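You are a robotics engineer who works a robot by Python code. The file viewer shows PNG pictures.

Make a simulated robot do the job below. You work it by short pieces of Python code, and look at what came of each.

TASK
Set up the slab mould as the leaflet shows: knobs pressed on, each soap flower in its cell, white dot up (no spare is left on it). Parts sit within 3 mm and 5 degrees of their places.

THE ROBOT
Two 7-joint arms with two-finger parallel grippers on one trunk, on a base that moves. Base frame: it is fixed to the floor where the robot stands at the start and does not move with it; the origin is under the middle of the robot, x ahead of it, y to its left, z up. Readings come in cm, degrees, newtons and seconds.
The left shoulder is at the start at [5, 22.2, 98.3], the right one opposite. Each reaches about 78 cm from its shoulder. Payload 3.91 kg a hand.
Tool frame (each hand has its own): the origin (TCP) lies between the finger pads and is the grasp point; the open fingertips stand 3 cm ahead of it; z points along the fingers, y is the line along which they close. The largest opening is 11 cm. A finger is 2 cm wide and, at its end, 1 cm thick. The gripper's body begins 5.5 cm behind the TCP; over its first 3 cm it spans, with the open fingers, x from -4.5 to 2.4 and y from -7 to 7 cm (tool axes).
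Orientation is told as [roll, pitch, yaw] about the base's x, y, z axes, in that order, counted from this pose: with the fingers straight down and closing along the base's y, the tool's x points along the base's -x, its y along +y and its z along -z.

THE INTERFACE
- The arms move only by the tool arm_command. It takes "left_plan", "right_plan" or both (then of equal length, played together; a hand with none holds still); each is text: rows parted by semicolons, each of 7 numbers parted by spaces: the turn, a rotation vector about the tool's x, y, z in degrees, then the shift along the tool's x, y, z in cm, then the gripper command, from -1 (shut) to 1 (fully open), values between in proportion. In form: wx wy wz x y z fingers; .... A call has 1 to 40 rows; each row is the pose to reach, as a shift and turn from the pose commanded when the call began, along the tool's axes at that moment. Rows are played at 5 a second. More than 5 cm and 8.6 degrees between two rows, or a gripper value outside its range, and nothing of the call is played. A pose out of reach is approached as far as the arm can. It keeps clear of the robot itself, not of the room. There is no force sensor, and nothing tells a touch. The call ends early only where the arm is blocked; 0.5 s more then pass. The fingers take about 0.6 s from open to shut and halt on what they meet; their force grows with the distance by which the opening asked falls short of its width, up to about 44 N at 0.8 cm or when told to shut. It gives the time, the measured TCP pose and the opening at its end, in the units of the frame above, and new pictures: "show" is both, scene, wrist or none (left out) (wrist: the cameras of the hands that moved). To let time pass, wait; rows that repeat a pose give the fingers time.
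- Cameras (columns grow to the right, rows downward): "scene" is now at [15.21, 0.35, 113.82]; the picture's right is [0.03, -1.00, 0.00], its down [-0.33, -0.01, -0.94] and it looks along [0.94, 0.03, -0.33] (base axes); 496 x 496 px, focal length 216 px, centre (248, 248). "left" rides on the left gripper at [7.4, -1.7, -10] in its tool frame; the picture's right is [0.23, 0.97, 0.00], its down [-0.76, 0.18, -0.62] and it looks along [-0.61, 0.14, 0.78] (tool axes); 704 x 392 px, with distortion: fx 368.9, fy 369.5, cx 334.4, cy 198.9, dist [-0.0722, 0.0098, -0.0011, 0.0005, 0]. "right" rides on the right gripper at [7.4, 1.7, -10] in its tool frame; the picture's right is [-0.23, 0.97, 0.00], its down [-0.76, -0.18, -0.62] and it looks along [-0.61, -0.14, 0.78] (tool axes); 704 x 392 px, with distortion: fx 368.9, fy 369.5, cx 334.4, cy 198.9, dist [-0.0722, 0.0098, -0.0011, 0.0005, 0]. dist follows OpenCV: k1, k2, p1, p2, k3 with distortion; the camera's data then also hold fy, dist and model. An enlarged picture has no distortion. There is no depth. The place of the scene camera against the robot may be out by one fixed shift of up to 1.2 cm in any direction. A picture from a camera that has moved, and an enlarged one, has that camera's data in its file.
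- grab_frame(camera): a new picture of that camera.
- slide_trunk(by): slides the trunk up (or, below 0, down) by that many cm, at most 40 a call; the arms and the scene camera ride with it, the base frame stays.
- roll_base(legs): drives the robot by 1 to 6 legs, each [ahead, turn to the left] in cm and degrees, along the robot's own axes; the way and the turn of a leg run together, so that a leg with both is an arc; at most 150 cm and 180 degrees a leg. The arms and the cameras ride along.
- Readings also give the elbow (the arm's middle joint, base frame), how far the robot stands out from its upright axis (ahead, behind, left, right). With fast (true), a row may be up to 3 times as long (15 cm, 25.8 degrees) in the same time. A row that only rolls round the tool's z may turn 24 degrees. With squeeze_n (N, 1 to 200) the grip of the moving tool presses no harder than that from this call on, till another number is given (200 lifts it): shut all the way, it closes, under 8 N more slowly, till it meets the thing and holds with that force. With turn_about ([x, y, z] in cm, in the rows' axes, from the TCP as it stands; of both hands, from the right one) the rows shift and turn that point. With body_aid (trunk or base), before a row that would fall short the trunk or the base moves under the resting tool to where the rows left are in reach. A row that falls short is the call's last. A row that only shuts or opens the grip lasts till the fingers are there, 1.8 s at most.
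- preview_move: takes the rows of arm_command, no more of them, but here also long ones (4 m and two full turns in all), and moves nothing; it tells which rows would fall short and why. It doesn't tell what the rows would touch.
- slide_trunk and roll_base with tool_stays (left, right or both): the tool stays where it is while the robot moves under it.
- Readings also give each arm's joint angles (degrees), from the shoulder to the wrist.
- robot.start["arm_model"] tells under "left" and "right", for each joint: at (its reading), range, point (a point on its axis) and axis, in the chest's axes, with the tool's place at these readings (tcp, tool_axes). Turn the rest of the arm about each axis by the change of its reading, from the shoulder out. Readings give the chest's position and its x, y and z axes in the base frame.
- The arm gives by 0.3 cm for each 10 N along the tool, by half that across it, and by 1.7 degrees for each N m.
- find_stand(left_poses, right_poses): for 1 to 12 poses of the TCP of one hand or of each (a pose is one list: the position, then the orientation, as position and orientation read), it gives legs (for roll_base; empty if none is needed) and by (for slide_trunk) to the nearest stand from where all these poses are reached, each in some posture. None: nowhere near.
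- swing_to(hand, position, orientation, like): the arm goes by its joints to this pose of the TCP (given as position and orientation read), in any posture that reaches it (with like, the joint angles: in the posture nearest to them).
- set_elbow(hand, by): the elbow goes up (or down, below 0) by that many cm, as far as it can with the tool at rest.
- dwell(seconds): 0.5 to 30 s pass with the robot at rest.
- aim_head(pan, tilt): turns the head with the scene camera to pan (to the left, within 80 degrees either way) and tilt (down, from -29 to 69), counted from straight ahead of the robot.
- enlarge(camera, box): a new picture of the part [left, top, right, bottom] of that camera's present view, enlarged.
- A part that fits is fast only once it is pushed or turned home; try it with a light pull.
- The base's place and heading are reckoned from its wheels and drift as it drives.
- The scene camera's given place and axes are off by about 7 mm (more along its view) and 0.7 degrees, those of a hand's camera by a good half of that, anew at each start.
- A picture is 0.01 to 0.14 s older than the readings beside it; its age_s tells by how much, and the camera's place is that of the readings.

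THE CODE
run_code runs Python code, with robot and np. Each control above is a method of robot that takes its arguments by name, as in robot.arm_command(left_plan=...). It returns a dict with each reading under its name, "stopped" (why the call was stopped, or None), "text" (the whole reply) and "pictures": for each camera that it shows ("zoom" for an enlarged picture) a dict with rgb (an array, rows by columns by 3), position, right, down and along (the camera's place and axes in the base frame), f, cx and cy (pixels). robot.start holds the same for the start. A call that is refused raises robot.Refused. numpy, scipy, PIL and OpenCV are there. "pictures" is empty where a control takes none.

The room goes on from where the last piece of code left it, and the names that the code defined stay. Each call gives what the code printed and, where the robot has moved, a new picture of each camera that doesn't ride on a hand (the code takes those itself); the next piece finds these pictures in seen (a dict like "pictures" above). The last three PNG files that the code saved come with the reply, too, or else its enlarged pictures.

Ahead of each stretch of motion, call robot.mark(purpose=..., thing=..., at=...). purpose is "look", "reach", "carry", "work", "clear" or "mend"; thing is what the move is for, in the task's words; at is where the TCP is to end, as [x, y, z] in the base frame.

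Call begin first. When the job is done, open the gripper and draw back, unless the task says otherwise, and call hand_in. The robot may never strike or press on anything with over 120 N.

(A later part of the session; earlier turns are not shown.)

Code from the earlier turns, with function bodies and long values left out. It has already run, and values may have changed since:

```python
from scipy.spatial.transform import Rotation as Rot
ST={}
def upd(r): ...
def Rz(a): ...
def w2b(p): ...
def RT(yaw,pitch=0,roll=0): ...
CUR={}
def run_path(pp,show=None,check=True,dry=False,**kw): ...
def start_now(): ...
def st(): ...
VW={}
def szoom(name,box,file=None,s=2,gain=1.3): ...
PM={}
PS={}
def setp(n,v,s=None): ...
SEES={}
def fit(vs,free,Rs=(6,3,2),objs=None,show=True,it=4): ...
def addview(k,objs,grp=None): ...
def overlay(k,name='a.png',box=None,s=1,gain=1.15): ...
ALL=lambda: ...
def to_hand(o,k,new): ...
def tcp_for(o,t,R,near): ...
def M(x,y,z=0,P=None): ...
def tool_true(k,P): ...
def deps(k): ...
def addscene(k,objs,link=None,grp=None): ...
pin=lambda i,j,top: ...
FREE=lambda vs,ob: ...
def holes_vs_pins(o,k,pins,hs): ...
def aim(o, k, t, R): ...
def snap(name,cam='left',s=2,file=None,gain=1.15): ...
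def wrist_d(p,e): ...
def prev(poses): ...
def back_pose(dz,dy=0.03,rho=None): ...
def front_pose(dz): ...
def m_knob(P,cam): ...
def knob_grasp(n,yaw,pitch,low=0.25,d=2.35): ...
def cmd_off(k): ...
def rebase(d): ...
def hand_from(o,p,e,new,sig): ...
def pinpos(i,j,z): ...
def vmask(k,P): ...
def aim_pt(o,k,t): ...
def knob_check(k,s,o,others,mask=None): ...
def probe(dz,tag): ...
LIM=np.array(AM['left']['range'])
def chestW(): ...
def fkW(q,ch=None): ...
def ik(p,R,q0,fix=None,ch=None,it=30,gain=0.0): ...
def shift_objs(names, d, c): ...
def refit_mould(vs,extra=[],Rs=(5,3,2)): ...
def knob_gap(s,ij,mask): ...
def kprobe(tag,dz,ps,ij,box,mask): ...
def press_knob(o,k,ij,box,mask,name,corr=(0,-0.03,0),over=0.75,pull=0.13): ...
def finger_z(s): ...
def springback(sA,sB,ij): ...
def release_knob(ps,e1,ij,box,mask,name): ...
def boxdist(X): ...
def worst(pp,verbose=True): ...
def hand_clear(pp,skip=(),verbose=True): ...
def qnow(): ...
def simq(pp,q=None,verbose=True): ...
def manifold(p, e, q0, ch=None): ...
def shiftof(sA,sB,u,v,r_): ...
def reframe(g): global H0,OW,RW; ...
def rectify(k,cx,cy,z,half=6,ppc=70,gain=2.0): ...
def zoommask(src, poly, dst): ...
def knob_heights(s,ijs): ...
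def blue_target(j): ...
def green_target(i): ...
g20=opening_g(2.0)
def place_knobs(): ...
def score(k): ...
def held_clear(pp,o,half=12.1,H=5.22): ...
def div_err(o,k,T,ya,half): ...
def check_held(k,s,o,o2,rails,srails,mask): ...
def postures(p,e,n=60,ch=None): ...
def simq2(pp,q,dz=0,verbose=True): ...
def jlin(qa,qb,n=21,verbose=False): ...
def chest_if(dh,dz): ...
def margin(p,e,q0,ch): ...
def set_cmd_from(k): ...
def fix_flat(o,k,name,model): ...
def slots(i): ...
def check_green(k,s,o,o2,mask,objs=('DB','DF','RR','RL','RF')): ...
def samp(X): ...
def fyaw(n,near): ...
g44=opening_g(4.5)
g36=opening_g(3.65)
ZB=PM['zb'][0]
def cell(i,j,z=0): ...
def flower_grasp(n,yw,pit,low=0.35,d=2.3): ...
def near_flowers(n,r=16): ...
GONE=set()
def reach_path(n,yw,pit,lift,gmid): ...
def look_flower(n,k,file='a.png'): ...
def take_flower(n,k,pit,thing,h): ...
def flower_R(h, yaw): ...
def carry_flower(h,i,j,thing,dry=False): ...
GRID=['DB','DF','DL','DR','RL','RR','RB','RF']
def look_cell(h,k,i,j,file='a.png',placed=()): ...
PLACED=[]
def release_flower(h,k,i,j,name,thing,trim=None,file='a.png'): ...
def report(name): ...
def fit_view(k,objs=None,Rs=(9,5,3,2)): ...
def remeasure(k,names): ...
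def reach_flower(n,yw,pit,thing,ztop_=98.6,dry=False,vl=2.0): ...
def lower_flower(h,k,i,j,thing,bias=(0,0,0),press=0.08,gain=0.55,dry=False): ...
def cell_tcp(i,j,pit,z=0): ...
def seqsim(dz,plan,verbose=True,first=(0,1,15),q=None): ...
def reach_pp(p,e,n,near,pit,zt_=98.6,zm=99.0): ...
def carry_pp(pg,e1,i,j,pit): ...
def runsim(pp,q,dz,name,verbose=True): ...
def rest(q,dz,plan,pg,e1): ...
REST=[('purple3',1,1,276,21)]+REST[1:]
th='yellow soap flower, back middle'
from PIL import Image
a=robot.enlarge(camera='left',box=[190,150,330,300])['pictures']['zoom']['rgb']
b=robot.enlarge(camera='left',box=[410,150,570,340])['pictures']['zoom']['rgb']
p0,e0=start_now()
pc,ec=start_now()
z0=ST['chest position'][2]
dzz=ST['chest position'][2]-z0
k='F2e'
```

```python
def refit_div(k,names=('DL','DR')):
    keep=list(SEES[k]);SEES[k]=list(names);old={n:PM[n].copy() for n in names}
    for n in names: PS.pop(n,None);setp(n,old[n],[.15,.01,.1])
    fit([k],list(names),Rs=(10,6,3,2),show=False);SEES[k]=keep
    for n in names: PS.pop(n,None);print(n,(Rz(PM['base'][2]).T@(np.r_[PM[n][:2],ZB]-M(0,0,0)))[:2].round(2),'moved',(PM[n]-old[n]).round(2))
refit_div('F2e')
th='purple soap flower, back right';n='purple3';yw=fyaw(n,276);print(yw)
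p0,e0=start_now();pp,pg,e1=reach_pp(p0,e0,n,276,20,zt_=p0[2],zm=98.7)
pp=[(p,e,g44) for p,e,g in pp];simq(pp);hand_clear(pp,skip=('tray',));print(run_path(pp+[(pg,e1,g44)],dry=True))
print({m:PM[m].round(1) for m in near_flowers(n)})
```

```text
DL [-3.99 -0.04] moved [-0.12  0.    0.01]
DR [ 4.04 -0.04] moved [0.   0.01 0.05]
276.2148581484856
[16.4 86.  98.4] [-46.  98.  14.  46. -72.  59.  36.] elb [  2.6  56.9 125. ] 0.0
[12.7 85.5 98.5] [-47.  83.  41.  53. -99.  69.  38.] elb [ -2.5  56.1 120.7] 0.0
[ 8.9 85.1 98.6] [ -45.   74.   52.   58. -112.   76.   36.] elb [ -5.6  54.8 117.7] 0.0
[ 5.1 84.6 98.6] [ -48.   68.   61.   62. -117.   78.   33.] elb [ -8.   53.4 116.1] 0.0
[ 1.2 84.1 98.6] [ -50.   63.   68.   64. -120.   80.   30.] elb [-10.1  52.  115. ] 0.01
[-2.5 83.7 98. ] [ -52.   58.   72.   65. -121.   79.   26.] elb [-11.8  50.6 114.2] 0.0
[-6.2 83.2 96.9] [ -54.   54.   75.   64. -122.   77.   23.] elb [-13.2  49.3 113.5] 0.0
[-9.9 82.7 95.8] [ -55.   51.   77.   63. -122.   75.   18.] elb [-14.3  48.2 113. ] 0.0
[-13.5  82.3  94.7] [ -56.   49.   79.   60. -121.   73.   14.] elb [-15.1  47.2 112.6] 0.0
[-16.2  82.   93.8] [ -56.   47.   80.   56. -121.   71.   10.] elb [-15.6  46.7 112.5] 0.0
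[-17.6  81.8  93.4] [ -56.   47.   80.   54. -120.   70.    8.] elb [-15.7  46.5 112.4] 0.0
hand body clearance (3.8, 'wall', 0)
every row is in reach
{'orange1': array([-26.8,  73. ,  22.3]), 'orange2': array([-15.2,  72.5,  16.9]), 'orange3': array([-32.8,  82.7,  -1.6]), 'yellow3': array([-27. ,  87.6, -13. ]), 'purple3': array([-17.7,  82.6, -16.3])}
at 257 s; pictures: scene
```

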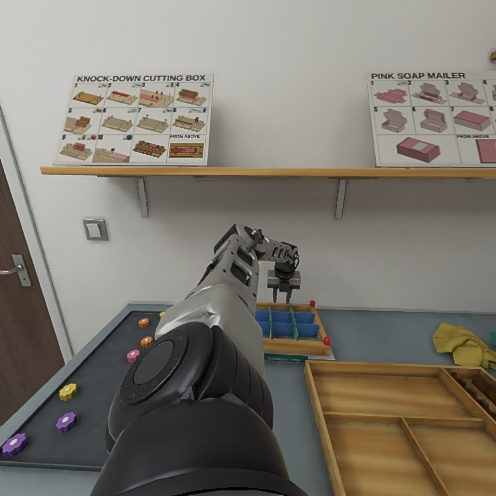

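```python
robot.mark(purpose='reach',thing=th,at=[round(float(v),2) for v in w2b(pp[-1][0])]);r=run_path(pp);print(r['stopped']);st()
look_flower(n,'F3a')
```

```text
None
t 259.7 TCP [-17.711  81.548  93.66 ] ypr [276.278  20.2     0.2  ] open 4.52 q [-52.3, 45.7, 83.5, 55.7, -125.3, 72.4, 6.4] elb [-15.378  46.141 110.88 ] chest [  4.107   4.425 123.24 ] base [31.26, -35.61, -67.1]
F3a dv [-0.053 -0.056 -0.026  0.055  0.035  0.015]
purple3 [-17.715  82.59  -15.938] moved [0.016 0.021 0.347] cmd off [-0.066 -0.212  0.189]
F3a purple3:53/0.54 orange1:9/0.13 orange3:25/0.44 yellow3:2/0.15
at 260 s; pictures: scene, a.png
```

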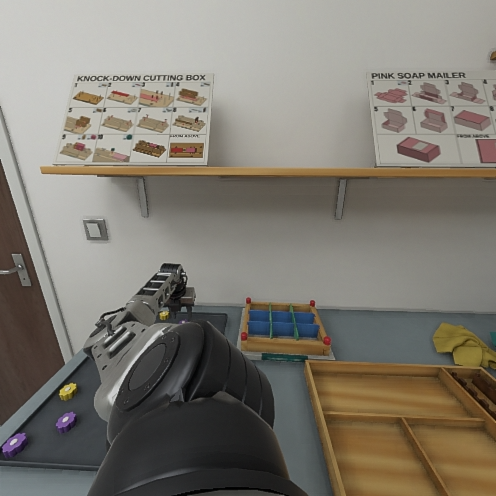

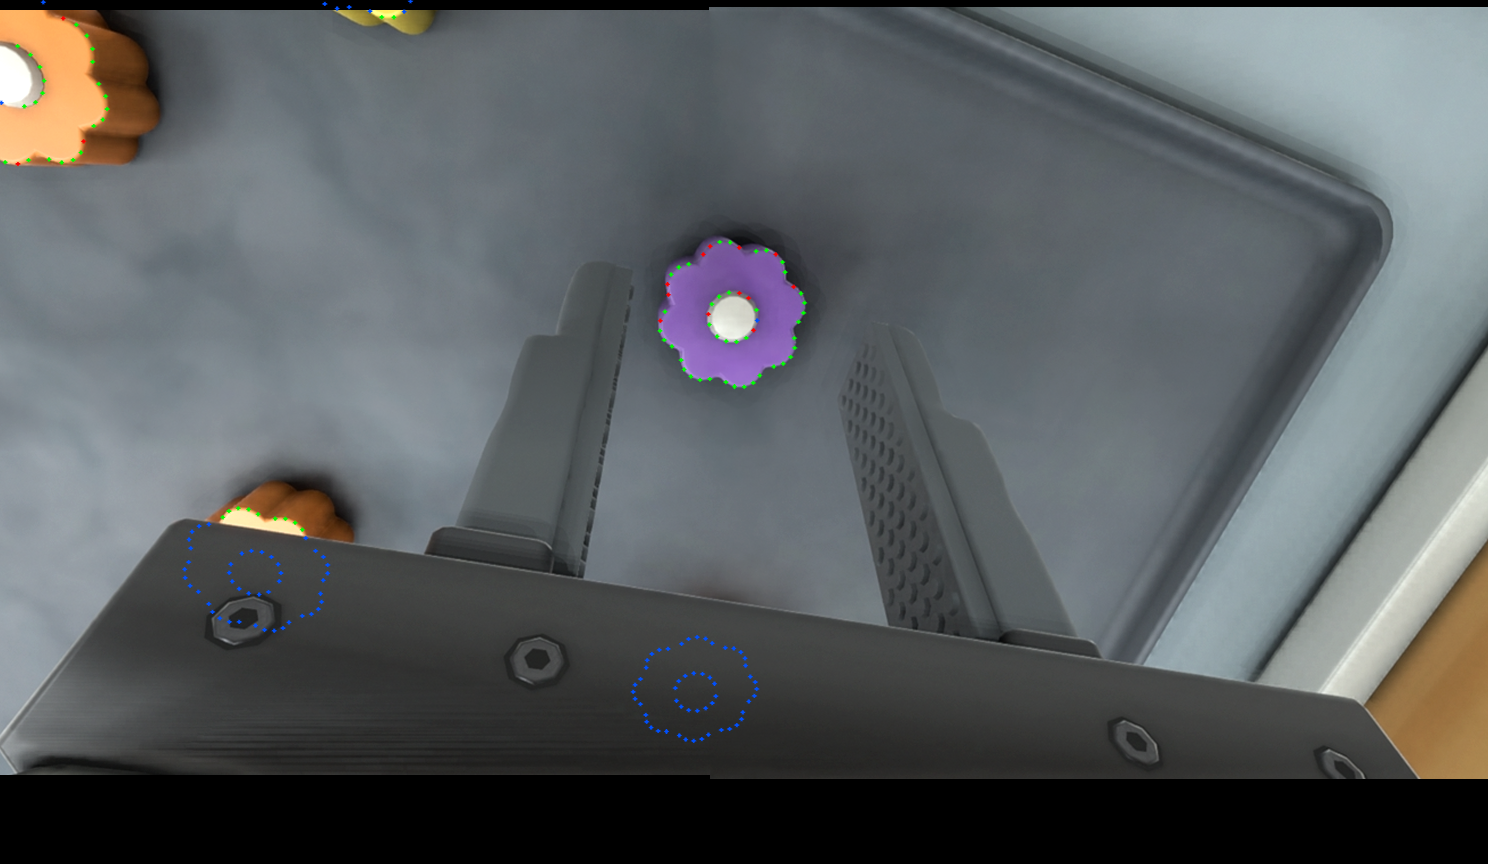

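```python
p0,e0=start_now();er,mf=manifold(p0,e0,qnow());E0=fkW(qnow())[2][3];pg=flower_grasp(n,yw,20)
for d in(0,-2,-3,-4,-4.8):
    qq,E=min(mf,key=lambda m:abs(m[1][2]-E0[2]-d)+(m[0][0]>0)*99);print(d,qq.round(),E.round(1));q=runsim([(pg,e0,0)],qq,0,'down',False)
    rest(q,0,[('purple3',1,1,276,20)]+REST[1:4],pg,e0)
```

```text
0 [ -52.   47.   83.   54. -125.   72.    6.] [-15.1  46.5 111.3]
   carry 1,1 end [-66. 132. -11.  51. -37.  27.  49.] margin 0 elb min 111.0 err 15.35 maxstep 29
   reach orange1 end [  67.  119. -147.   55.  -23.   38.   24.] margin 0 elb min 127.0 err 13.88 maxstep 20
   carry -1,0 end [  4. 100. -55.  64. -59.  44.  36.] margin 6 elb min 127.0 err 0.02 maxstep 10
   reach purple2 end [  56.  147. -147.  100.  -65.   20.   69.] margin 0 elb min 127.8 err 3.26 maxstep 20
   carry 0,0 end [-53. 112. -14.  59. -34.  40.  32.] margin 0 elb min 128.1 err 2.63 maxstep 32
   reach pink2 end [  60.  128. -145.   72.  -15.   27.   -3.] margin 2 elb min 128.9 err 0.02 maxstep 12
   carry 1,0 end [-66. 129.  -8.  50. -24.  37.  33.] margin 0 elb min 127.8 err 4.17 maxstep 11
-2 [ -42.   46.   89.   54. -137.   77.    1.] [-13.2  46.8 109. ]
   carry 1,1 end [  49.   58.  -17.   24. -142.   67.   33.] margin 22 elb min 108.8 err 0.01 maxstep 26
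   reach orange1 end [ -49.   37.   93.   55. -138.   85.   33.] margin 14 elb min 108.5 err 0.01 maxstep 28
   carry -1,0 end [ -27.   63.   41.   64. -122.   81.   35.] margin 14 elb min 109.0 err 0.02 maxstep 7
   reach purple2 end [ -51.   -8.  103.   99. -135.   93.   44.] margin 8 elb min 105.0 err 0.02 maxstep 8
   carry 0,0 end [  -6.   74.    6.   59. -110.   74.   45.] margin 5 elb min 105.1 err 0.02 maxstep 14
   reach pink2 end [ -53.   23.   93.   72. -131.   85.   17.] margin 10 elb min 107.4 err 0.01 maxstep 14
   carry 1,0 end [-66. 115.   7.  52. -39.  45.  42.] margin 0 elb min 108.0 err 10.45 maxstep 44
-3 [ -39.   46.   91.   54. -141.   79.   -0.] [-12.4  47.  108.4]
   carry 1,1 end [  48.   57.  -12.   24. -146.   68.   32.] margin 18 elb min 108.1 err 0.02 maxstep 22
   reach orange1 end [ -48.   37.   94.   55. -140.   85.   32.] margin 15 elb min 108.0 err 0.01 maxstep 24
   carry -1,0 end [ -24.   62.   41.   64. -124.   82.   35.] margin 15 elb min 108.6 err 0.02 maxstep 7
   reach purple2 end [ -50.   -8.  104.   99. -136.   94.   43.] margin 6 elb min 104.4 err 0.02 maxstep 8
   carry 0,0 end [  -5.   72.    9.   59. -115.   77.   44.] margin 4 elb min 104.4 err 0.02 maxstep 14
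   reach pink2 end [ -53.   23.   94.   72. -131.   86.   17.] margin 11 elb min 107.2 err 0.01 maxstep 14
   carry 1,0 end [  31.   65.  -17.   46. -123.   79.   44.] margin 10 elb min 107.7 err 0.02 maxstep 40
-4 [ -33.   46.   96.   54. -149.   81.   -4.] [-10.8  47.4 107.3]
   carry 1,1 end [  48.   55.   -2.   24. -155.   69.   30.] margin 9 elb min 106.7 err 0.01 maxstep 16
   reach orange1 end [ -42.   37.  100.   55. -149.   88.   28.] margin 9 elb min 106.0 err 0.01 maxstep 17
   carry -1,0 end [ -15.   57.   45.   64. -135.   88.   30.] margin 10 elb min 106.6 err 0.02 maxstep 8
   reach purple2 end [ -42.   -5.  112.   99. -144.   99.   37.] margin 1 elb min 101.5 err 0.01 maxstep 8
   carry 0,0 end [  -2.   66.   16.   59. -124.   82.   41.] margin 0 elb min 101.5 err 0.02 maxstep 13
   reach pink2 end [ -50.   23.   96.   72. -134.   88.   15.] margin 11 elb min 106.4 err 0.02 maxstep 14
   carry 1,0 end [  31.   64.  -15.   46. -125.   80.   44.] margin 9 elb min 106.6 err 0.02 maxstep 29
-4.8 [ -26.   47.  100.   54. -157.   83.   -8.] [ -9.1  47.9 106.5]
   carry 1,1 end [  48.   53.    8.   24. -164.   69.   28.] margin 0 elb min 105.7 err 0.01 maxstep 13
   reach orange1 end [ -36.   39.  106.   55. -159.   91.   23.] margin 0 elb min 104.4 err 0.01 maxstep 14
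   carry -1,0 end [  -6.   52.   49.   64. -146.   92.   25.] margin 6 elb min 105.0 err 0.02 maxstep 8
   reach purple2 end [ -42.   -5.  112.   99. -143.   99.   37.] margin 1 elb min 101.5 err 0.01 maxstep 11
   carry 0,0 end [  -2.   67.   16.   59. -124.   81.   41.] margin 0 elb min 101.5 err 0.02 maxstep 13
   reach pink2 end [ -50.   23.   96.   72. -134.   88.   15.] margin 11 elb min 106.4 err 0.02 maxstep 14
   carry 1,0 end [  31.   64.  -15.   46. -125.   80.   44.] margin 9 elb min 106.6 err 0.02 maxstep 29
at 260 s; pictures: none, as the robot has not moved
```

```python
pc,ec=start_now()
robot.mark(purpose='reach',thing=th,at=[round(float(v),2) for v in w2b(pc)])
r=upd(robot.set_elbow(hand='left',by=-3.7));print(r['stopped'],[l for l in r['text'].split('\n') if ':' not in l]);st()
look_flower(n,'F3a2')
```

```text
None []
t 260.6 TCP [-17.666  81.57   93.68 ] ypr [276.278  20.2     0.3  ] open 4.52 q [-34.6, 45.5, 94.7, 55.5, -146.9, 80.9, -2.9] elb [-11.371  46.835 107.4  ] chest [  4.133   4.511 123.47 ] base [31.26, -35.61, -67.1]
F3a2 dv [-0.125 -0.072 -0.023  0.036  0.075  0.067]
purple3 [-17.708  82.597 -15.828] moved [0.008 0.007 0.11 ] cmd off [-0.105 -0.228  0.201]
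F3a2 purple3:52/0.42 orange1:9/0.21 orange3:25/0.40 yellow3:2/0.21
at 261 s; pictures: scene, a.png
```

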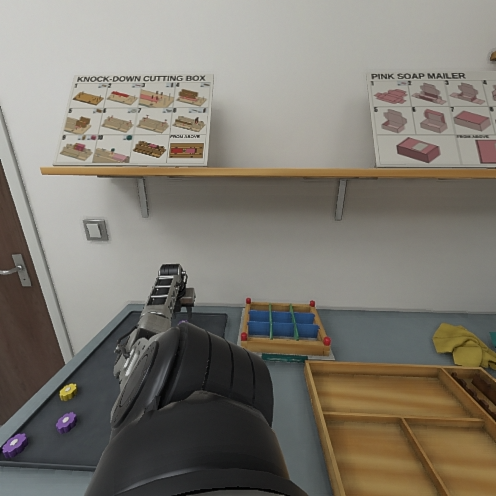

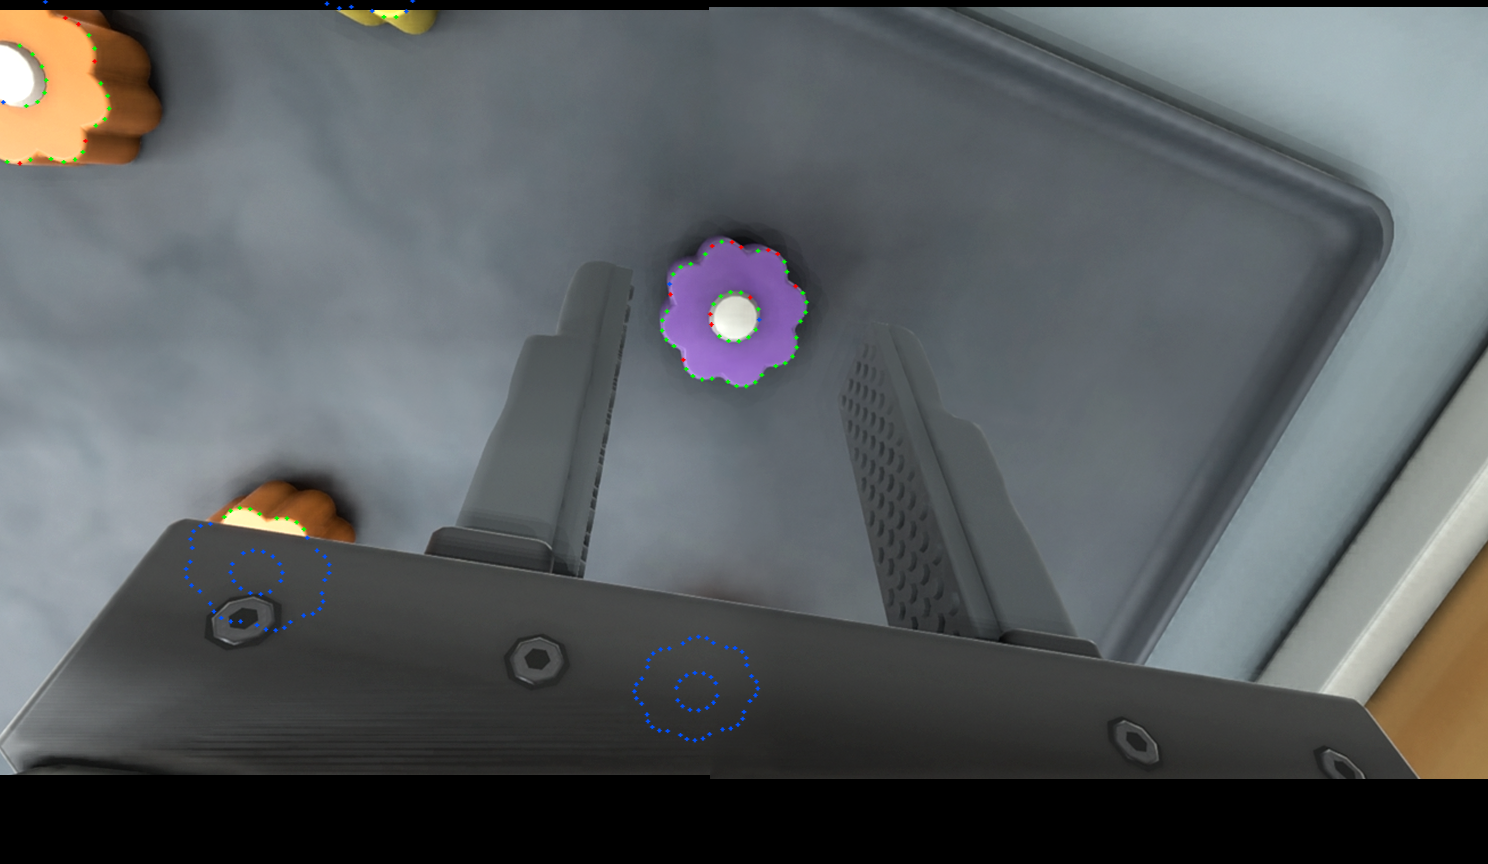

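```python
take_flower(n,'F3a2',20,th,'hF3');carry_flower('hF3',1,1,th,dry=True)
```

```text
t 262.8 TCP [-17.52   81.919  90.33 ] ypr [276.678  20.1    -0.1  ] open 3.24 q [-37.3, 45.7, 87.5, 50.2, -140.7, 73.3, -0.4] elb [-12.036  46.817 107.79 ] chest [  4.11    4.444 123.43 ] base [31.26, -35.61, -67.1]
hF3 [  0.496   0.     -3.663 -18.586  -7.521  68.732]
hover [26.406 85.804 97.99 ] [268.146  20.      0.   ] d 57.0
rows 13 sim end q [  47.   62.  -12.   35. -144.   78.   35.] elbow min 108.6 err 0.02
hand body clearance (4.8, 'wall', 12)
flower bottom over mould >= 94.38
every row is in reach
at 263 s; pictures: scene
```

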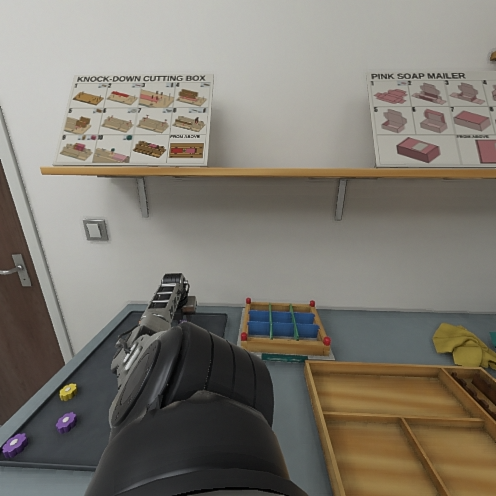

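```python
r=carry_flower('hF3',1,1,th);look_cell('hF3','F3b',1,1,placed=PLACED);lower_flower('hF3','F3b',1,1,th,dry=True)
```

```text
hover [26.406 85.804 97.99 ] [268.146  20.      0.   ] d 57.0
rows 13 sim end q [  47.   62.  -12.   35. -144.   78.   35.] elbow min 108.6 err 0.02
hand body clearance (4.8, 'wall', 12)
flower bottom over mould >= 94.38
every row is in reach
None
t 265.9 TCP [26.347 85.688 98.15 ] ypr [268.278  19.8    -0.3  ] open 3.24 q [46.6, 62.1, -12.4, 36.1, -142.9, 78.6, 35.7] elb [ 10.28   55.136 114.91 ] chest [  4.211   4.436 123.29 ] base [31.26, -35.61, -67.1]
F3b dv [-0.052 -0.034  0.035  0.03   0.115 -0.036]
in-hand change [ 0.114 -0.023 -0.09   0.129 -0.123 -0.178] | flower - cell [-0.06  -0.173  6.021] phase err -0.1 tilt [0.2 0. ] cmd off [-0.017 -0.09   0.026]
F3b hF3:40/0.26 DB:65/0.64 DF:8/0.76 DL:51/0.52 DR:22/0.47 RR:21/0.18 RB:82/0.72 C_pink_BL:51/0.43 C_yellow_BM:54/0.57
sim [  49.   57.  -14.   23. -145.   67.   32.] 0.01
at 266 s; pictures: scene, a.png
```

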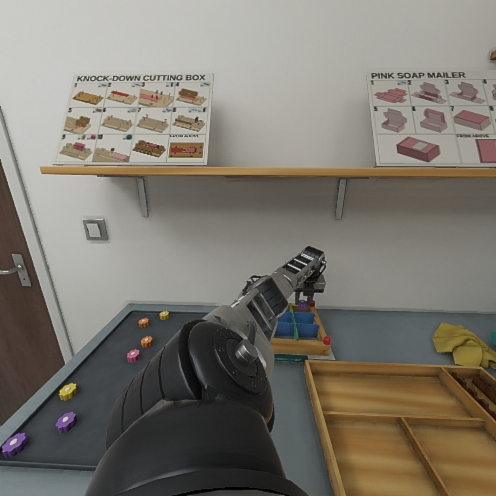

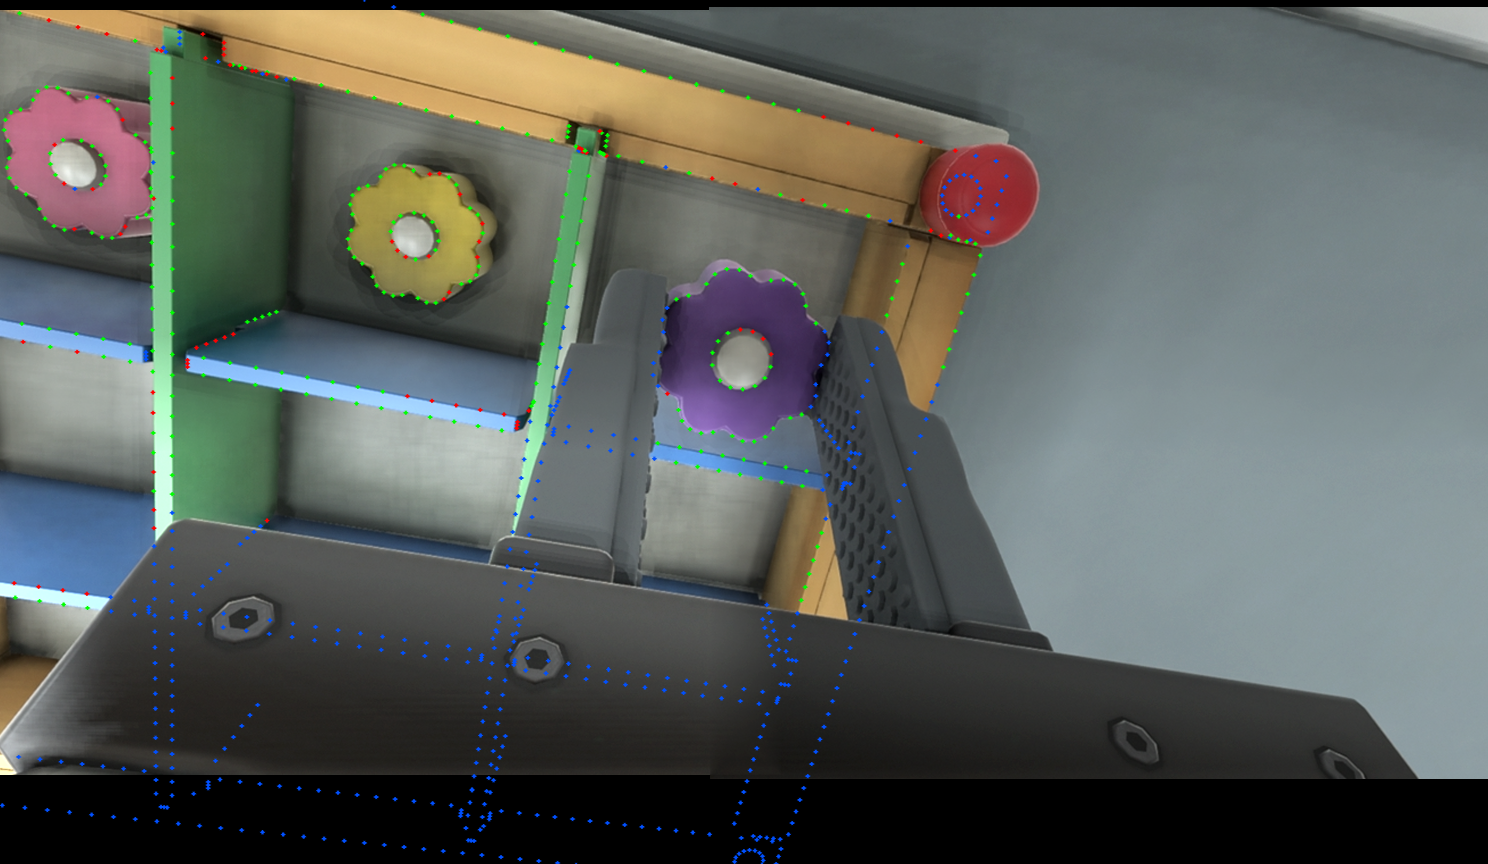

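```python
lower_flower('hF3','F3b',1,1,th,gain=0.8,press=0.05);look_cell('hF3','F3c',1,1,placed=PLACED)
```

```text
sim [  49.   57.  -14.   22. -145.   67.   32.] 0.02
None
t 267.6 TCP [26.519 85.686 92.05 ] ypr [268.178  19.8    -0.2  ] open 3.24 q [49.6, 57.1, -15.1, 23.1, -144.1, 67.9, 32.5] elb [ 12.607  54.415 114.13 ] chest [  4.22    4.434 123.29 ] base [31.26, -35.61, -67.1]
F3c dv [-0.028  0.075  0.032 -0.098  0.048  0.253]
in-hand change [ 0.01  -0.006 -0.027  0.124  0.013  0.044] | flower - cell [0.046 0.05  0.059] phase err 0.2 tilt [0.1 0. ] cmd off [0.049 0.004 0.165]
F3c hF3:38/0.42 DB:26/0.82 DL:5/1.77 DR:30/0.37 RR:23/0.91 RB:65/0.62 C_yellow_BM:51/0.67
at 268 s; pictures: scene, a.png
```

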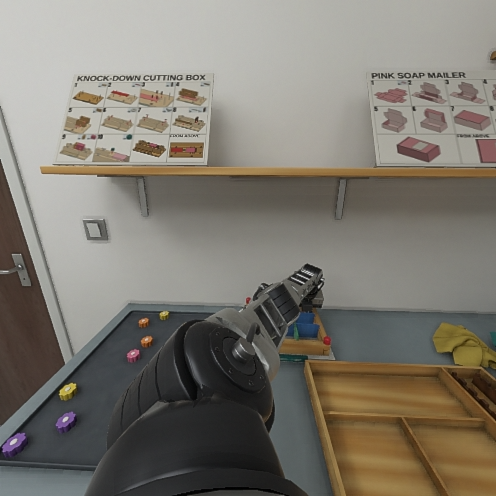

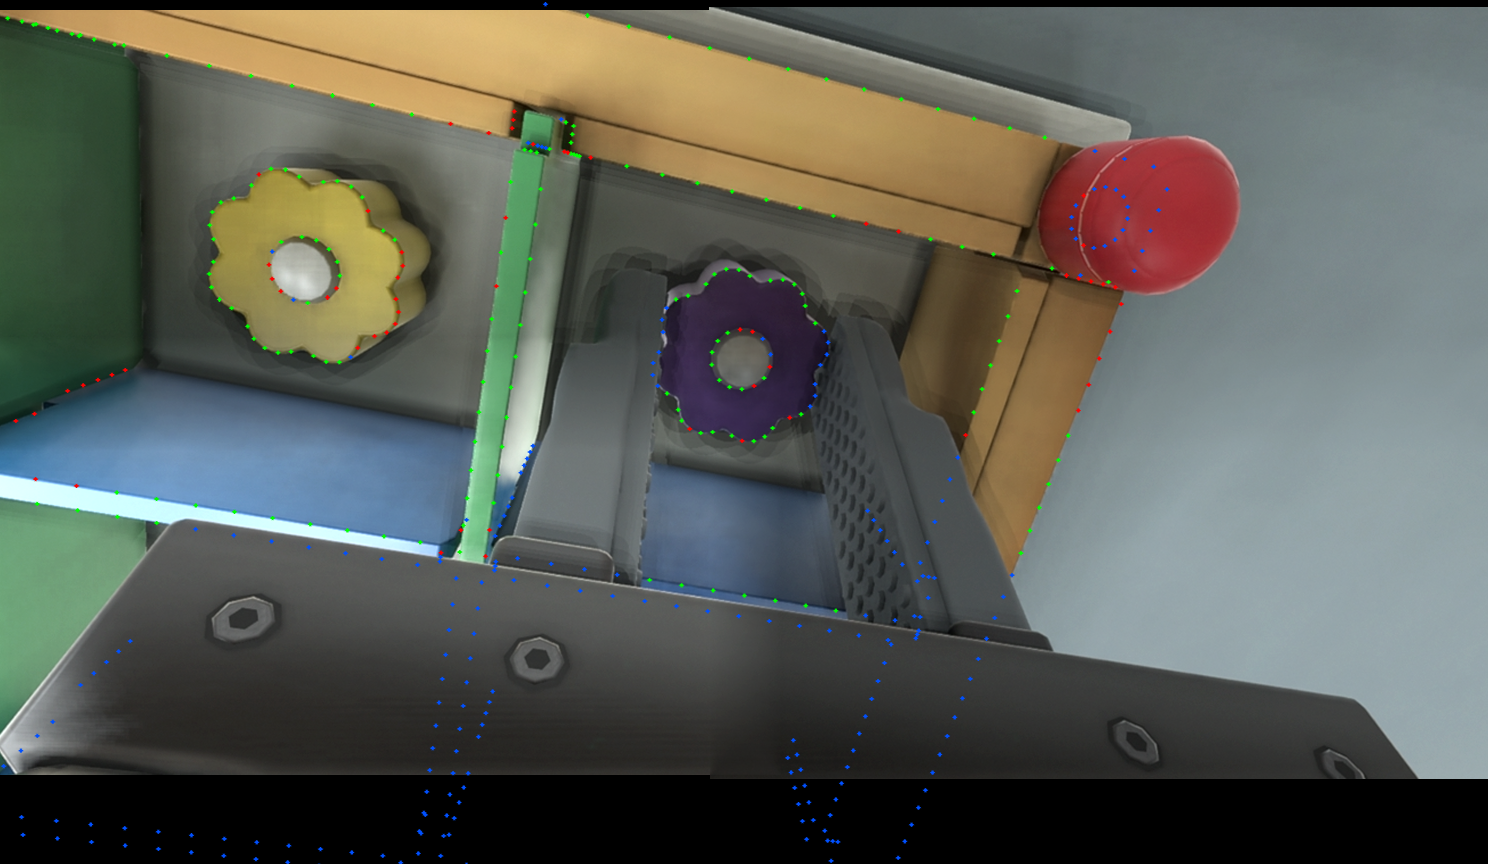

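```python
g36_old=g36;g36=3.8/5.5-1
release_flower('hF3','F3d',1,1,'C_purple_BR',th);refit_div('F3d',('DR',))
```

```text
t 268.6 TCP [26.484 85.662 92.02 ] ypr [268.078  20.3    -0.2  ] open 3.84 q [47.8, 57.5, -14.7, 25.1, -143.7, 68.1, 33.5] elb [ 12.263  54.428 113.79 ] chest [  4.22    4.434 123.29 ] base [31.26, -35.61, -67.1]
F3d dv [-0.063  0.168  0.08   0.04  -0.105  0.136]
C_purple_BR (1, 1) offset cm [0.042 0.034] turn 0.2
F3d C_purple_BR:52/0.43 DB:24/0.09 DL:5/1.11 DR:12/0.73 RR:21/0.54 RB:67/0.50 C_yellow_BM:52/0.38
DR [ 3.96 -0.05] moved [-0.08 -0.    0.07]
at 269 s; pictures: scene, a.png
```

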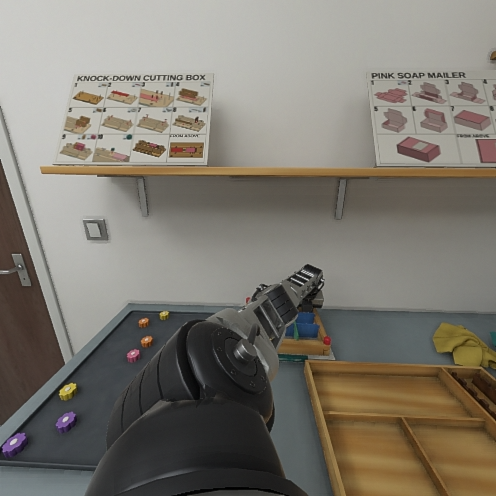

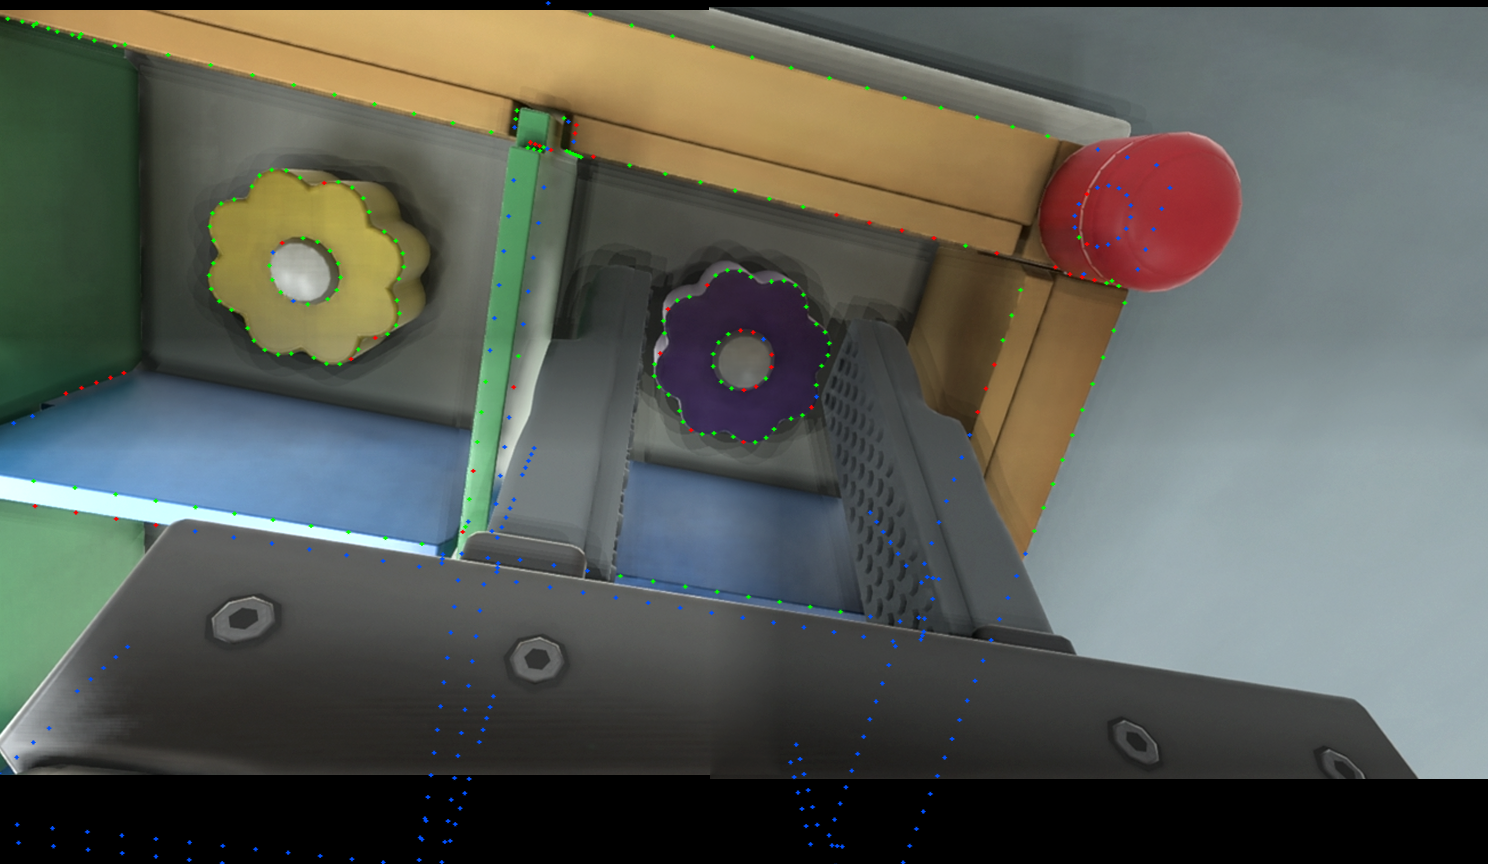

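```python
th='orange soap flower, middle left';n='orange1';yw=fyaw(n,314);print(yw,{m:PM[m].round(1) for m in near_flowers(n)});reach_flower(n,yw,10,th,dry=True)
```

```text
314.8115812040229 {'orange1': array([-26.8,  73. ,  22.3]), 'pink2': array([-28.1,  67. ,   5.3]), 'orange2': array([-15.2,  72.5,  16.9]), 'orange3': array([-32.8,  82.7,  -1.6]), 'yellow3': array([-27. ,  87.6, -13. ])}
rows 5 15 sim end q [ -52.   37.   96.   59. -137.   89.   33.] elbow min 108.5 err 0.01
hand body clearance (5.3, 'wall', 0)
every row is in reach
at 269 s; pictures: scene
```

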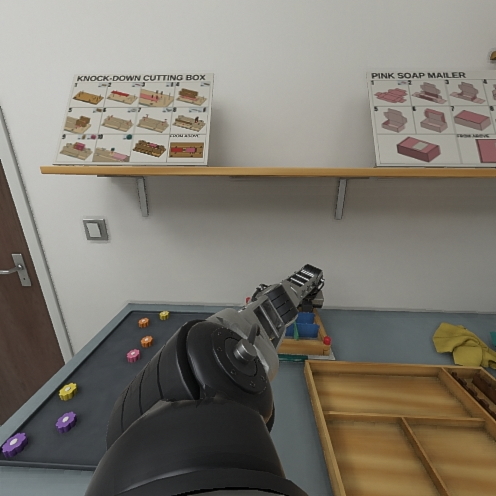

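```python
r=reach_flower(n,yw,10,th);look_flower(n,'F4a')
z=szoom([230,285,340,375]) if False else None
```

```text
rows 5 15 sim end q [ -52.   37.   96.   59. -137.   89.   33.] elbow min 108.5 err 0.01
hand body clearance (5.3, 'wall', 0)
every row is in reach
None
t 273.2 TCP [-26.467  72.619  93.59 ] ypr [314.778  10.3     0.3  ] open 4.57 q [60.6, 124.1, -136.9, 60.3, -29.3, 39.4, 27.4] elb [-14.932  49.334 130.09 ] chest [  4.294   4.39  123.47 ] base [31.26, -35.61, -67.1]
F4a dv [ 0.037  0.053  0.12  -0.038 -0.047  0.09 ]
orange1 [-26.834  72.984  22.144] moved [ 0.013 -0.002 -0.167] cmd off [ 0.065 -0.197  0.184]
F4a orange1:54/0.45 pink2:25/0.33 orange2:1/0.33
at 273 s; pictures: scene, a.png
```

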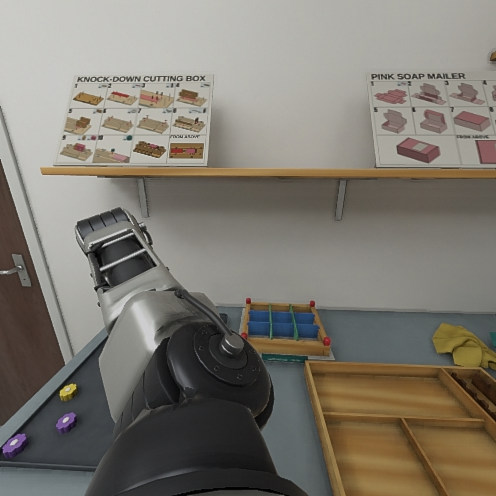

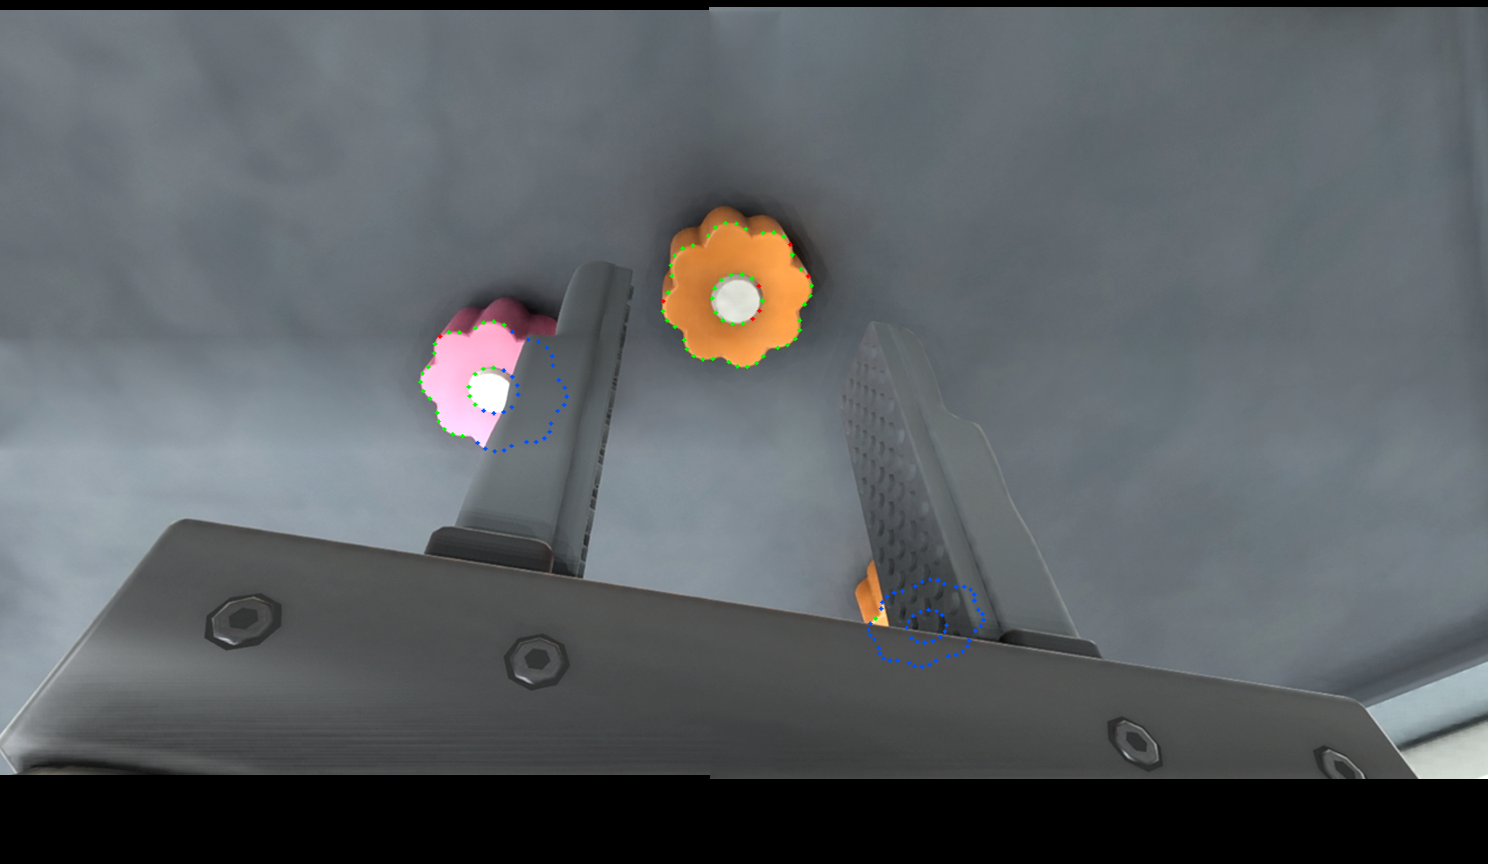

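```python
FLW=[k for k in PM if k[:-1] in('pink','yellow','purple','orange') and k not in GONE];print({k:PM[k].round(1) for k in FLW})
qc=qnow()
def best_c(p,e,dz=0,dh=0):
    ch=chest_if(dh,dz);out=(-99,None)
    for q0 in([40,125,-120,70,-30,35,20],[-20,110,-30,60,-60,45,40],[30,135,-120,100,-60,20,90]):
        q0=np.array(q0,float);q0[6]+=(e[0]-300)*0.8
        q,er=ik(np.array(p),RT(*e),q0,ch=ch,it=100)
        if er>0.05: 
            if -er>out[0]:out=(-er,q)
            continue
        m,q=margin(p,e,q,ch)
        if q[1]>90 and q[0]<120 and m>out[0]:out=(m,q)
    return out
for dz in(0,-6):
  print('dz',dz)
  for n_ in('purple2','purple1','yellow1','yellow3'):
    for near in(300,345,390,435):
      y_=fyaw(n_,near)
      for pit in(10,18):
        pg=flower_grasp(n_,y_,pit);e=np.array([y_,pit,0.]);m,q=best_c(pg,e,dz);print(n_,round(y_),pit,'m',round(m,1),None if q is None else q.round(),hand_clear([(pg,e,0)],skip=('tray',),verbose=False))
```

```text
{'orange1': array([-26.8,  73. ,  22.1]), 'pink2': array([-28.1,  67. ,   5.3]), 'orange2': array([-15.2,  72.5,  16.9]), 'purple2': array([-32.7,  47.8,  -2.5]), 'yellow1': array([-38.2,  54.8,  14.9]), 'orange3': array([-32.8,  82.7,  -1.6]), 'purple1': array([-39.5,  43.3, -15.6]), 'yellow3': array([-27. ,  87.6, -13. ]), 'pink3': array([-11.5,  53.1,  19.9])}
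dz 0
purple2 290 10 m -7.3 [  45.  147. -147.  110. -164.   -1.  127.] (8.3, 'bench', 0)
purple2 290 18 m 44.1 [107.  99. 101. 100. -63. -69.  69.] (7.5, 'bench', 0)
purple2 335 10 m -3.4 [  56.  147. -147.   99.  -66.   21.   69.] (8.3, 'bench', 0)
purple2 335 18 m -3.2 [  55.  147. -147.  105. -103.   18.  107.] (7.5, 'bench', 0)
purple2 380 10 m -1.7 [  59.  147. -147.   95.  -61.   28.  107.] (8.3, 'bench', 0)
purple2 380 18 m 32.4 [ -33.   93. -115.   98.   92.   40.    1.] (7.5, 'bench', 0)
purple2 425 10 m -1.3 [  64.  147. -147.   87.  -50.   39.  139.] (8.3, 'bench', 0)
purple2 425 18 m 0.4 [  66.  147. -146.   84.  -58.   46.  145.] (7.5, 'bench', 0)
purple1 322 10 m -11.8 [  53.  147. -147.   87.  151.  -35. -172.] (8.3, 'bench', 0)
purple1 322 18 m -9.8 [  55.  147. -147.   99.  -85.   25.   76.] (7.5, 'bench', 0)
purple1 367 10 m -7.8 [  62.  147. -147.   87.  -65.   39.   94.] (8.3, 'bench', 0)
purple1 367 18 m -6.6 [  60.  147. -147.   93.  100.  -36.  -69.] (7.5, 'bench', 0)
purple1 412 10 m -6.8 [  68.  147. -147.   76.  -59.   51.  127.] (8.3, 'bench', 0)
purple1 412 18 m -5.0 [  69.  147. -147.   77.  -66.   53.  133.] (7.5, 'bench', 0)
purple1 457 10 m 35.0 [111. 112.  90.  68.  79.  69.  88.] (8.3, 'bench', 0)
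purple1 457 18 m -4.3 [  98.  147. -147.   27.  -57.   85.  140.] (7.5, 'bench', 0)
yellow1 307 10 m -2.4 [  71.  147. -147.   71.  -41.   34.    9.] (8.3, 'bench', 0)
yellow1 307 18 m -3.4 [  66.  147. -147.   80.  -53.   22.   24.] (7.5, 'bench', 0)
yellow1 352 10 m -0.4 [  71.  147. -147.   72.  -49.   35.   60.] (8.3, 'bench', 0)
yellow1 352 18 m 0.0 [  68.  147. -147.   80.  112.  -28.  -99.] (7.5, 'bench', 0)
yellow1 397 10 m 1.3 [  76.  145. -146.   64.  -51.   47.  104.] (8.3, 'bench', 0)
yellow1 397 18 m 3.1 [  76.  144. -143.   66.  -65.   51.  116.] (7.5, 'bench', 0)
yellow1 442 10 m 2.0 [  83.  145. -144.   51.  -50.   61.  141.] (8.3, 'bench', 0)
yellow1 442 18 m 5.0 [  90.  142. -140.   42.  -61.   73.  143.] (7.5, 'bench', 0)
yellow3 279 10 m -45.8 [ -51.  147.  -72.  144.  164. -100.  172.] (1.8, 'wall', 0)
yellow3 279 18 m -23.0 [ -31.   54.   96.   17. -164.  115.   -1.] (3.5, 'wall', 0)
yellow3 324 10 m -33.7 [ -66.   66. -147.    2.  164.  100.    5.] (3.6, 'wall', 0)
yellow3 324 18 m -24.2 [ -66.   57.   73.   58.   63.  -66. -136.] (4.2, 'wall', 0)
yellow3 369 10 m -58.6 [ -56.   22.  102.  114. -149.  100.  157.] (2.2, 'wall', 0)
yellow3 369 18 m -34.6 [ -66.   73. -147.    2.  164.   80.   44.] (1.9, 'wall', 0)
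yellow3 414 10 m -34.0 [ -58.   54.   80.    2. -133.   81.  136.] (1.8, 'wall', 0)
yellow3 414 18 m -31.7 [163. 106. -58.  54. 154.  88. 117.] (0.3, 'wall', 0)
dz -6
purple2 290 10 m -3.9 [  42.  147. -147.  103.  -10.   17.  -28.] (8.3, 'bench', 0)
purple2 290 18 m -5.0 [  39.  147. -147.  109.   14.    7.  -50.] (7.5, 'bench', 0)
purple2 335 10 m 25.0 [ -41.   91. -122.  103.  101.   67.  -52.] (8.3, 'bench', 0)
purple2 335 18 m 26.7 [ -39.   95. -120.  109.  111.   59.  -61.] (7.5, 'bench', 0)
purple2 380 10 m -0.3 [  45.  147. -147.   99.  -31.   24.   81.] (8.3, 'bench', 0)
purple2 380 18 m 27.3 [ -39.   98. -117.  103.   88.   47.    2.] (7.5, 'bench', 0)
purple2 425 10 m 0.0 [  50.  147. -147.   91.  -29.   37.  122.] (8.3, 'bench', 0)
purple2 425 18 m 2.5 [  50.  144. -145.   89.  -39.   43.  133.] (7.5, 'bench', 0)
purple1 322 10 m -8.3 [  45.  147. -147.   97.  -46.   26.   37.] (8.3, 'bench', 0)
purple1 322 18 m -8.3 [  42.  147. -147.  104.  -69.   16.   63.] (7.5, 'bench', 0)
purple1 367 10 m -6.5 [  48.  147. -147.   93.  131.  -32.  -97.] (8.3, 'bench', 0)
purple1 367 18 m -5.2 [  47.  147. -147.   98.  -66.   27.  100.] (7.5, 'bench', 0)
purple1 412 10 m 43.7 [103. 103.  91.  83.  85.  68.  35.] (8.3, 'bench', 0)
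purple1 412 18 m -3.7 [  55.  147. -147.   85.  -52.   46.  125.] (7.5, 'bench', 0)
purple1 457 10 m -6.1 [  62.  147. -147.   71.  -41.   59.  155.] (8.3, 'bench', 0)
purple1 457 18 m -4.3 [  70.  147. -147.   59.  -45.   72.  152.] (7.5, 'bench', 0)
yellow1 307 10 m -1.5 [  57.  147. -147.   77.  -22.   33.   -4.] (8.3, 'bench', 0)
yellow1 307 18 m -2.3 [  53.  147. -147.   86.  -22.   19.   -1.] (7.5, 'bench', 0)
yellow1 352 10 m 0.2 [  58.  147. -146.   77.  -32.   35.   50.] (8.3, 'bench', 0)
yellow1 352 18 m 1.6 [  53.  145. -145.   85.  -46.   25.   66.] (7.5, 'bench', 0)
yellow1 397 10 m 2.5 [  62.  144. -144.   69.  -37.   47.   97.] (8.3, 'bench', 0)
yellow1 397 18 m 4.2 [  61.  143. -142.   71.  -51.   49.  110.] (7.5, 'bench', 0)
yellow1 442 10 m 2.7 [  69.  144. -144.   58.  -36.   61.  137.] (8.3, 'bench', 0)
yellow1 442 18 m 5.6 [  75.  141. -141.   50.  -47.   72.  141.] (7.5, 'bench', 0)
yellow3 279 10 m -19.0 [  64.  129. -132.   17.   -2.   45.   -3.] (1.8, 'wall', 0)
yellow3 279 18 m -20.9 [170. 103.   1.  17. -52. -74. 148.] (3.5, 'wall', 0)
yellow3 324 10 m -11.5 [-66.  66. 147.   2.  26. -63. 172.] (3.6, 'wall', 0)
yellow3 324 18 m -15.1 [  73.  106. -147.    2.  -51.   56.   43.] (4.2, 'wall', 0)
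yellow3 369 10 m -68.0 [ 170.  147.  147.    2. -164. -115.  172.] (2.2, 'wall', 0)
yellow3 369 18 m -74.2 [ -66.  -23.  147.  144. -160. -115.  132.] (1.9, 'wall', 0)
yellow3 414 10 m -31.9 [ -66.   69.   69.  144. -113.  115.  172.] (1.8, 'wall', 0)
yellow3 414 18 m -47.2 [ 170.  147. -117.  114.  164.  115.  142.] (0.3, 'wall', 0)
at 273 s; pictures: none, as the robot has not moved
```

```python
def dense(pp,start,n=2):
    out=[];p0,e0=start
    for p,e,g in pp:
        for s in np.arange(1,n+1)/n: out.append((p0+(np.array(p)-p0)*s,e0+(np.array(e)-e0)*s,g))
        p0,e0=np.array(p),np.array(e)
    return out
def ik2(p,R,q0,ch,lam=0.3,wr=20,it=30,step=15):
    q=np.array(q0,float)
    for _ in range(it):
        x,T,pts,axs=fkW(q,ch);e=np.r_[p-x,wr*Rot.from_matrix(R@T.T).as_rotvec()]
        if np.linalg.norm(e)<0.02:break
        J=np.vstack([np.cross(axs,x-pts).T,wr*axs.T])
        dq=np.degrees(J.T@np.linalg.solve(J@J.T+lam*np.eye(6),e));m=np.abs(dq).max()
        q=np.clip(q+dq*min(1,step/m),LIM[:,0],LIM[:,1])
    return q,np.linalg.norm(e)
def simf(pp,start,q,dz=0,n=2,**kw):
    ch=chest_if(0,dz);out=[]
    for p,e,g in dense(pp,start,n):
        q,er=ik2(p,RT(*e),q,ch,**kw);out.append((q.copy(),er))
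    return out
s3=VW['F3d']['cmd'];q3=np.array(VW['F3d']['st']['left_joint angles']);pp3,_,_=reach_pp(s3[0],s3[1],'orange1',314,10)
s2=VW['F2e']['cmd'];q2=np.array(VW['F2e']['st']['left_joint angles']);pp2,_,_=reach_pp(s2[0],s2[1],'purple3',276,20,zt_=s2[0][2],zm=98.7)
print('real',qnow(),VW['F3a']['st']['left_joint angles'])
for n_ in(1,2,6):
    for lam in(0.3,5,25):
        print(n_,lam,simf(pp3,s3,q3,n=n_,lam=lam,it=80)[-1][0].round(),simf(pp2,s2,q2,n=n_,lam=lam,it=80)[-1][0].round())
for q,er in simf(pp3,s3,q3,n=2)[8::2]:print(q.round(),fkW(q)[2][3].round(1))
```

```text
real [  60.6  124.1 -136.9   60.3  -29.3   39.4   27.4] [-52.3, 45.7, 83.5, 55.7, -125.3, 72.4, 6.4]
1 0.3 [ -53.   37.   95.   58. -135.   88.   34.] [ -51.   47.   83.   53. -126.   72.    6.]
1 5 [ -52.   37.   96.   58. -136.   89.   33.] [ -52.   47.   83.   53. -125.   72.    6.]
1 25 [ -51.   37.   96.   58. -138.   89.   33.] [ -53.   47.   82.   54. -124.   71.    7.]
2 0.3 [ -53.   37.   95.   58. -135.   88.   34.] [ -51.   47.   83.   54. -126.   72.    6.]
2 5 [ -52.   37.   96.   58. -137.   89.   33.] [ -52.   47.   82.   53. -124.   71.    7.]
2 25 [ -51.   37.   97.   58. -138.   89.   33.] [ -53.   47.   82.   54. -123.   71.    7.]
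6 0.3 [ -51.   37.   96.   58. -138.   89.   33.] [ -52.   47.   82.   53. -125.   71.    6.]
6 5 [ -51.   37.   97.   58. -138.   89.   33.] [ -53.   47.   82.   54. -124.   71.    7.]
6 25 [ -51.   37.   97.   58. -138.   89.   32.] [ -53.   47.   82.   54. -123.   71.    7.]
[  48.   62.  -14.   34. -142.   78.   35.] [ 10.6  55.2 115.3]
[  43.   64.  -11.   39. -140.   79.   37.] [  9.   55.4 115.1]
[  27.   70.   -5.   49. -133.   81.   43.] [  5.   55.8 115. ]
[   2.   75.   10.   58. -123.   80.   50.] [  0.5  55.9 116.4]
[ -21.   73.   35.   64. -124.   83.   52.] [ -2.9  55.  115.6]
[ -29.   66.   49.   70. -129.   88.   52.] [ -5.3  53.6 113.6]
[ -34.   61.   59.   74. -132.   92.   51.] [ -7.4  52.1 112.1]
[ -37.   56.   66.   77. -134.   94.   49.] [ -9.2  50.6 111.1]
[ -40.   52.   72.   78. -135.   96.   48.] [-10.9  49.1 110.3]
[ -43.   48.   77.   79. -136.   96.   47.] [-12.4  47.5 109.7]
[ -45.   45.   81.   78. -136.   96.   45.] [-13.7  46.1 109.2]
[ -47.   42.   84.   76. -136.   95.   43.] [-14.8  44.8 109. ]
[ -48.   39.   87.   73. -136.   94.   41.] [-15.7  43.7 109. ]
[ -50.   38.   90.   69. -136.   92.   39.] [-16.5  42.9 109.2]
[ -52.   37.   93.   64. -136.   90.   36.] [-17.   42.5 109.5]
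[ -53.   37.   95.   60. -136.   89.   34.] [-17.3  42.4 109.9]
at 273 s; pictures: none, as the robot has not moved
```

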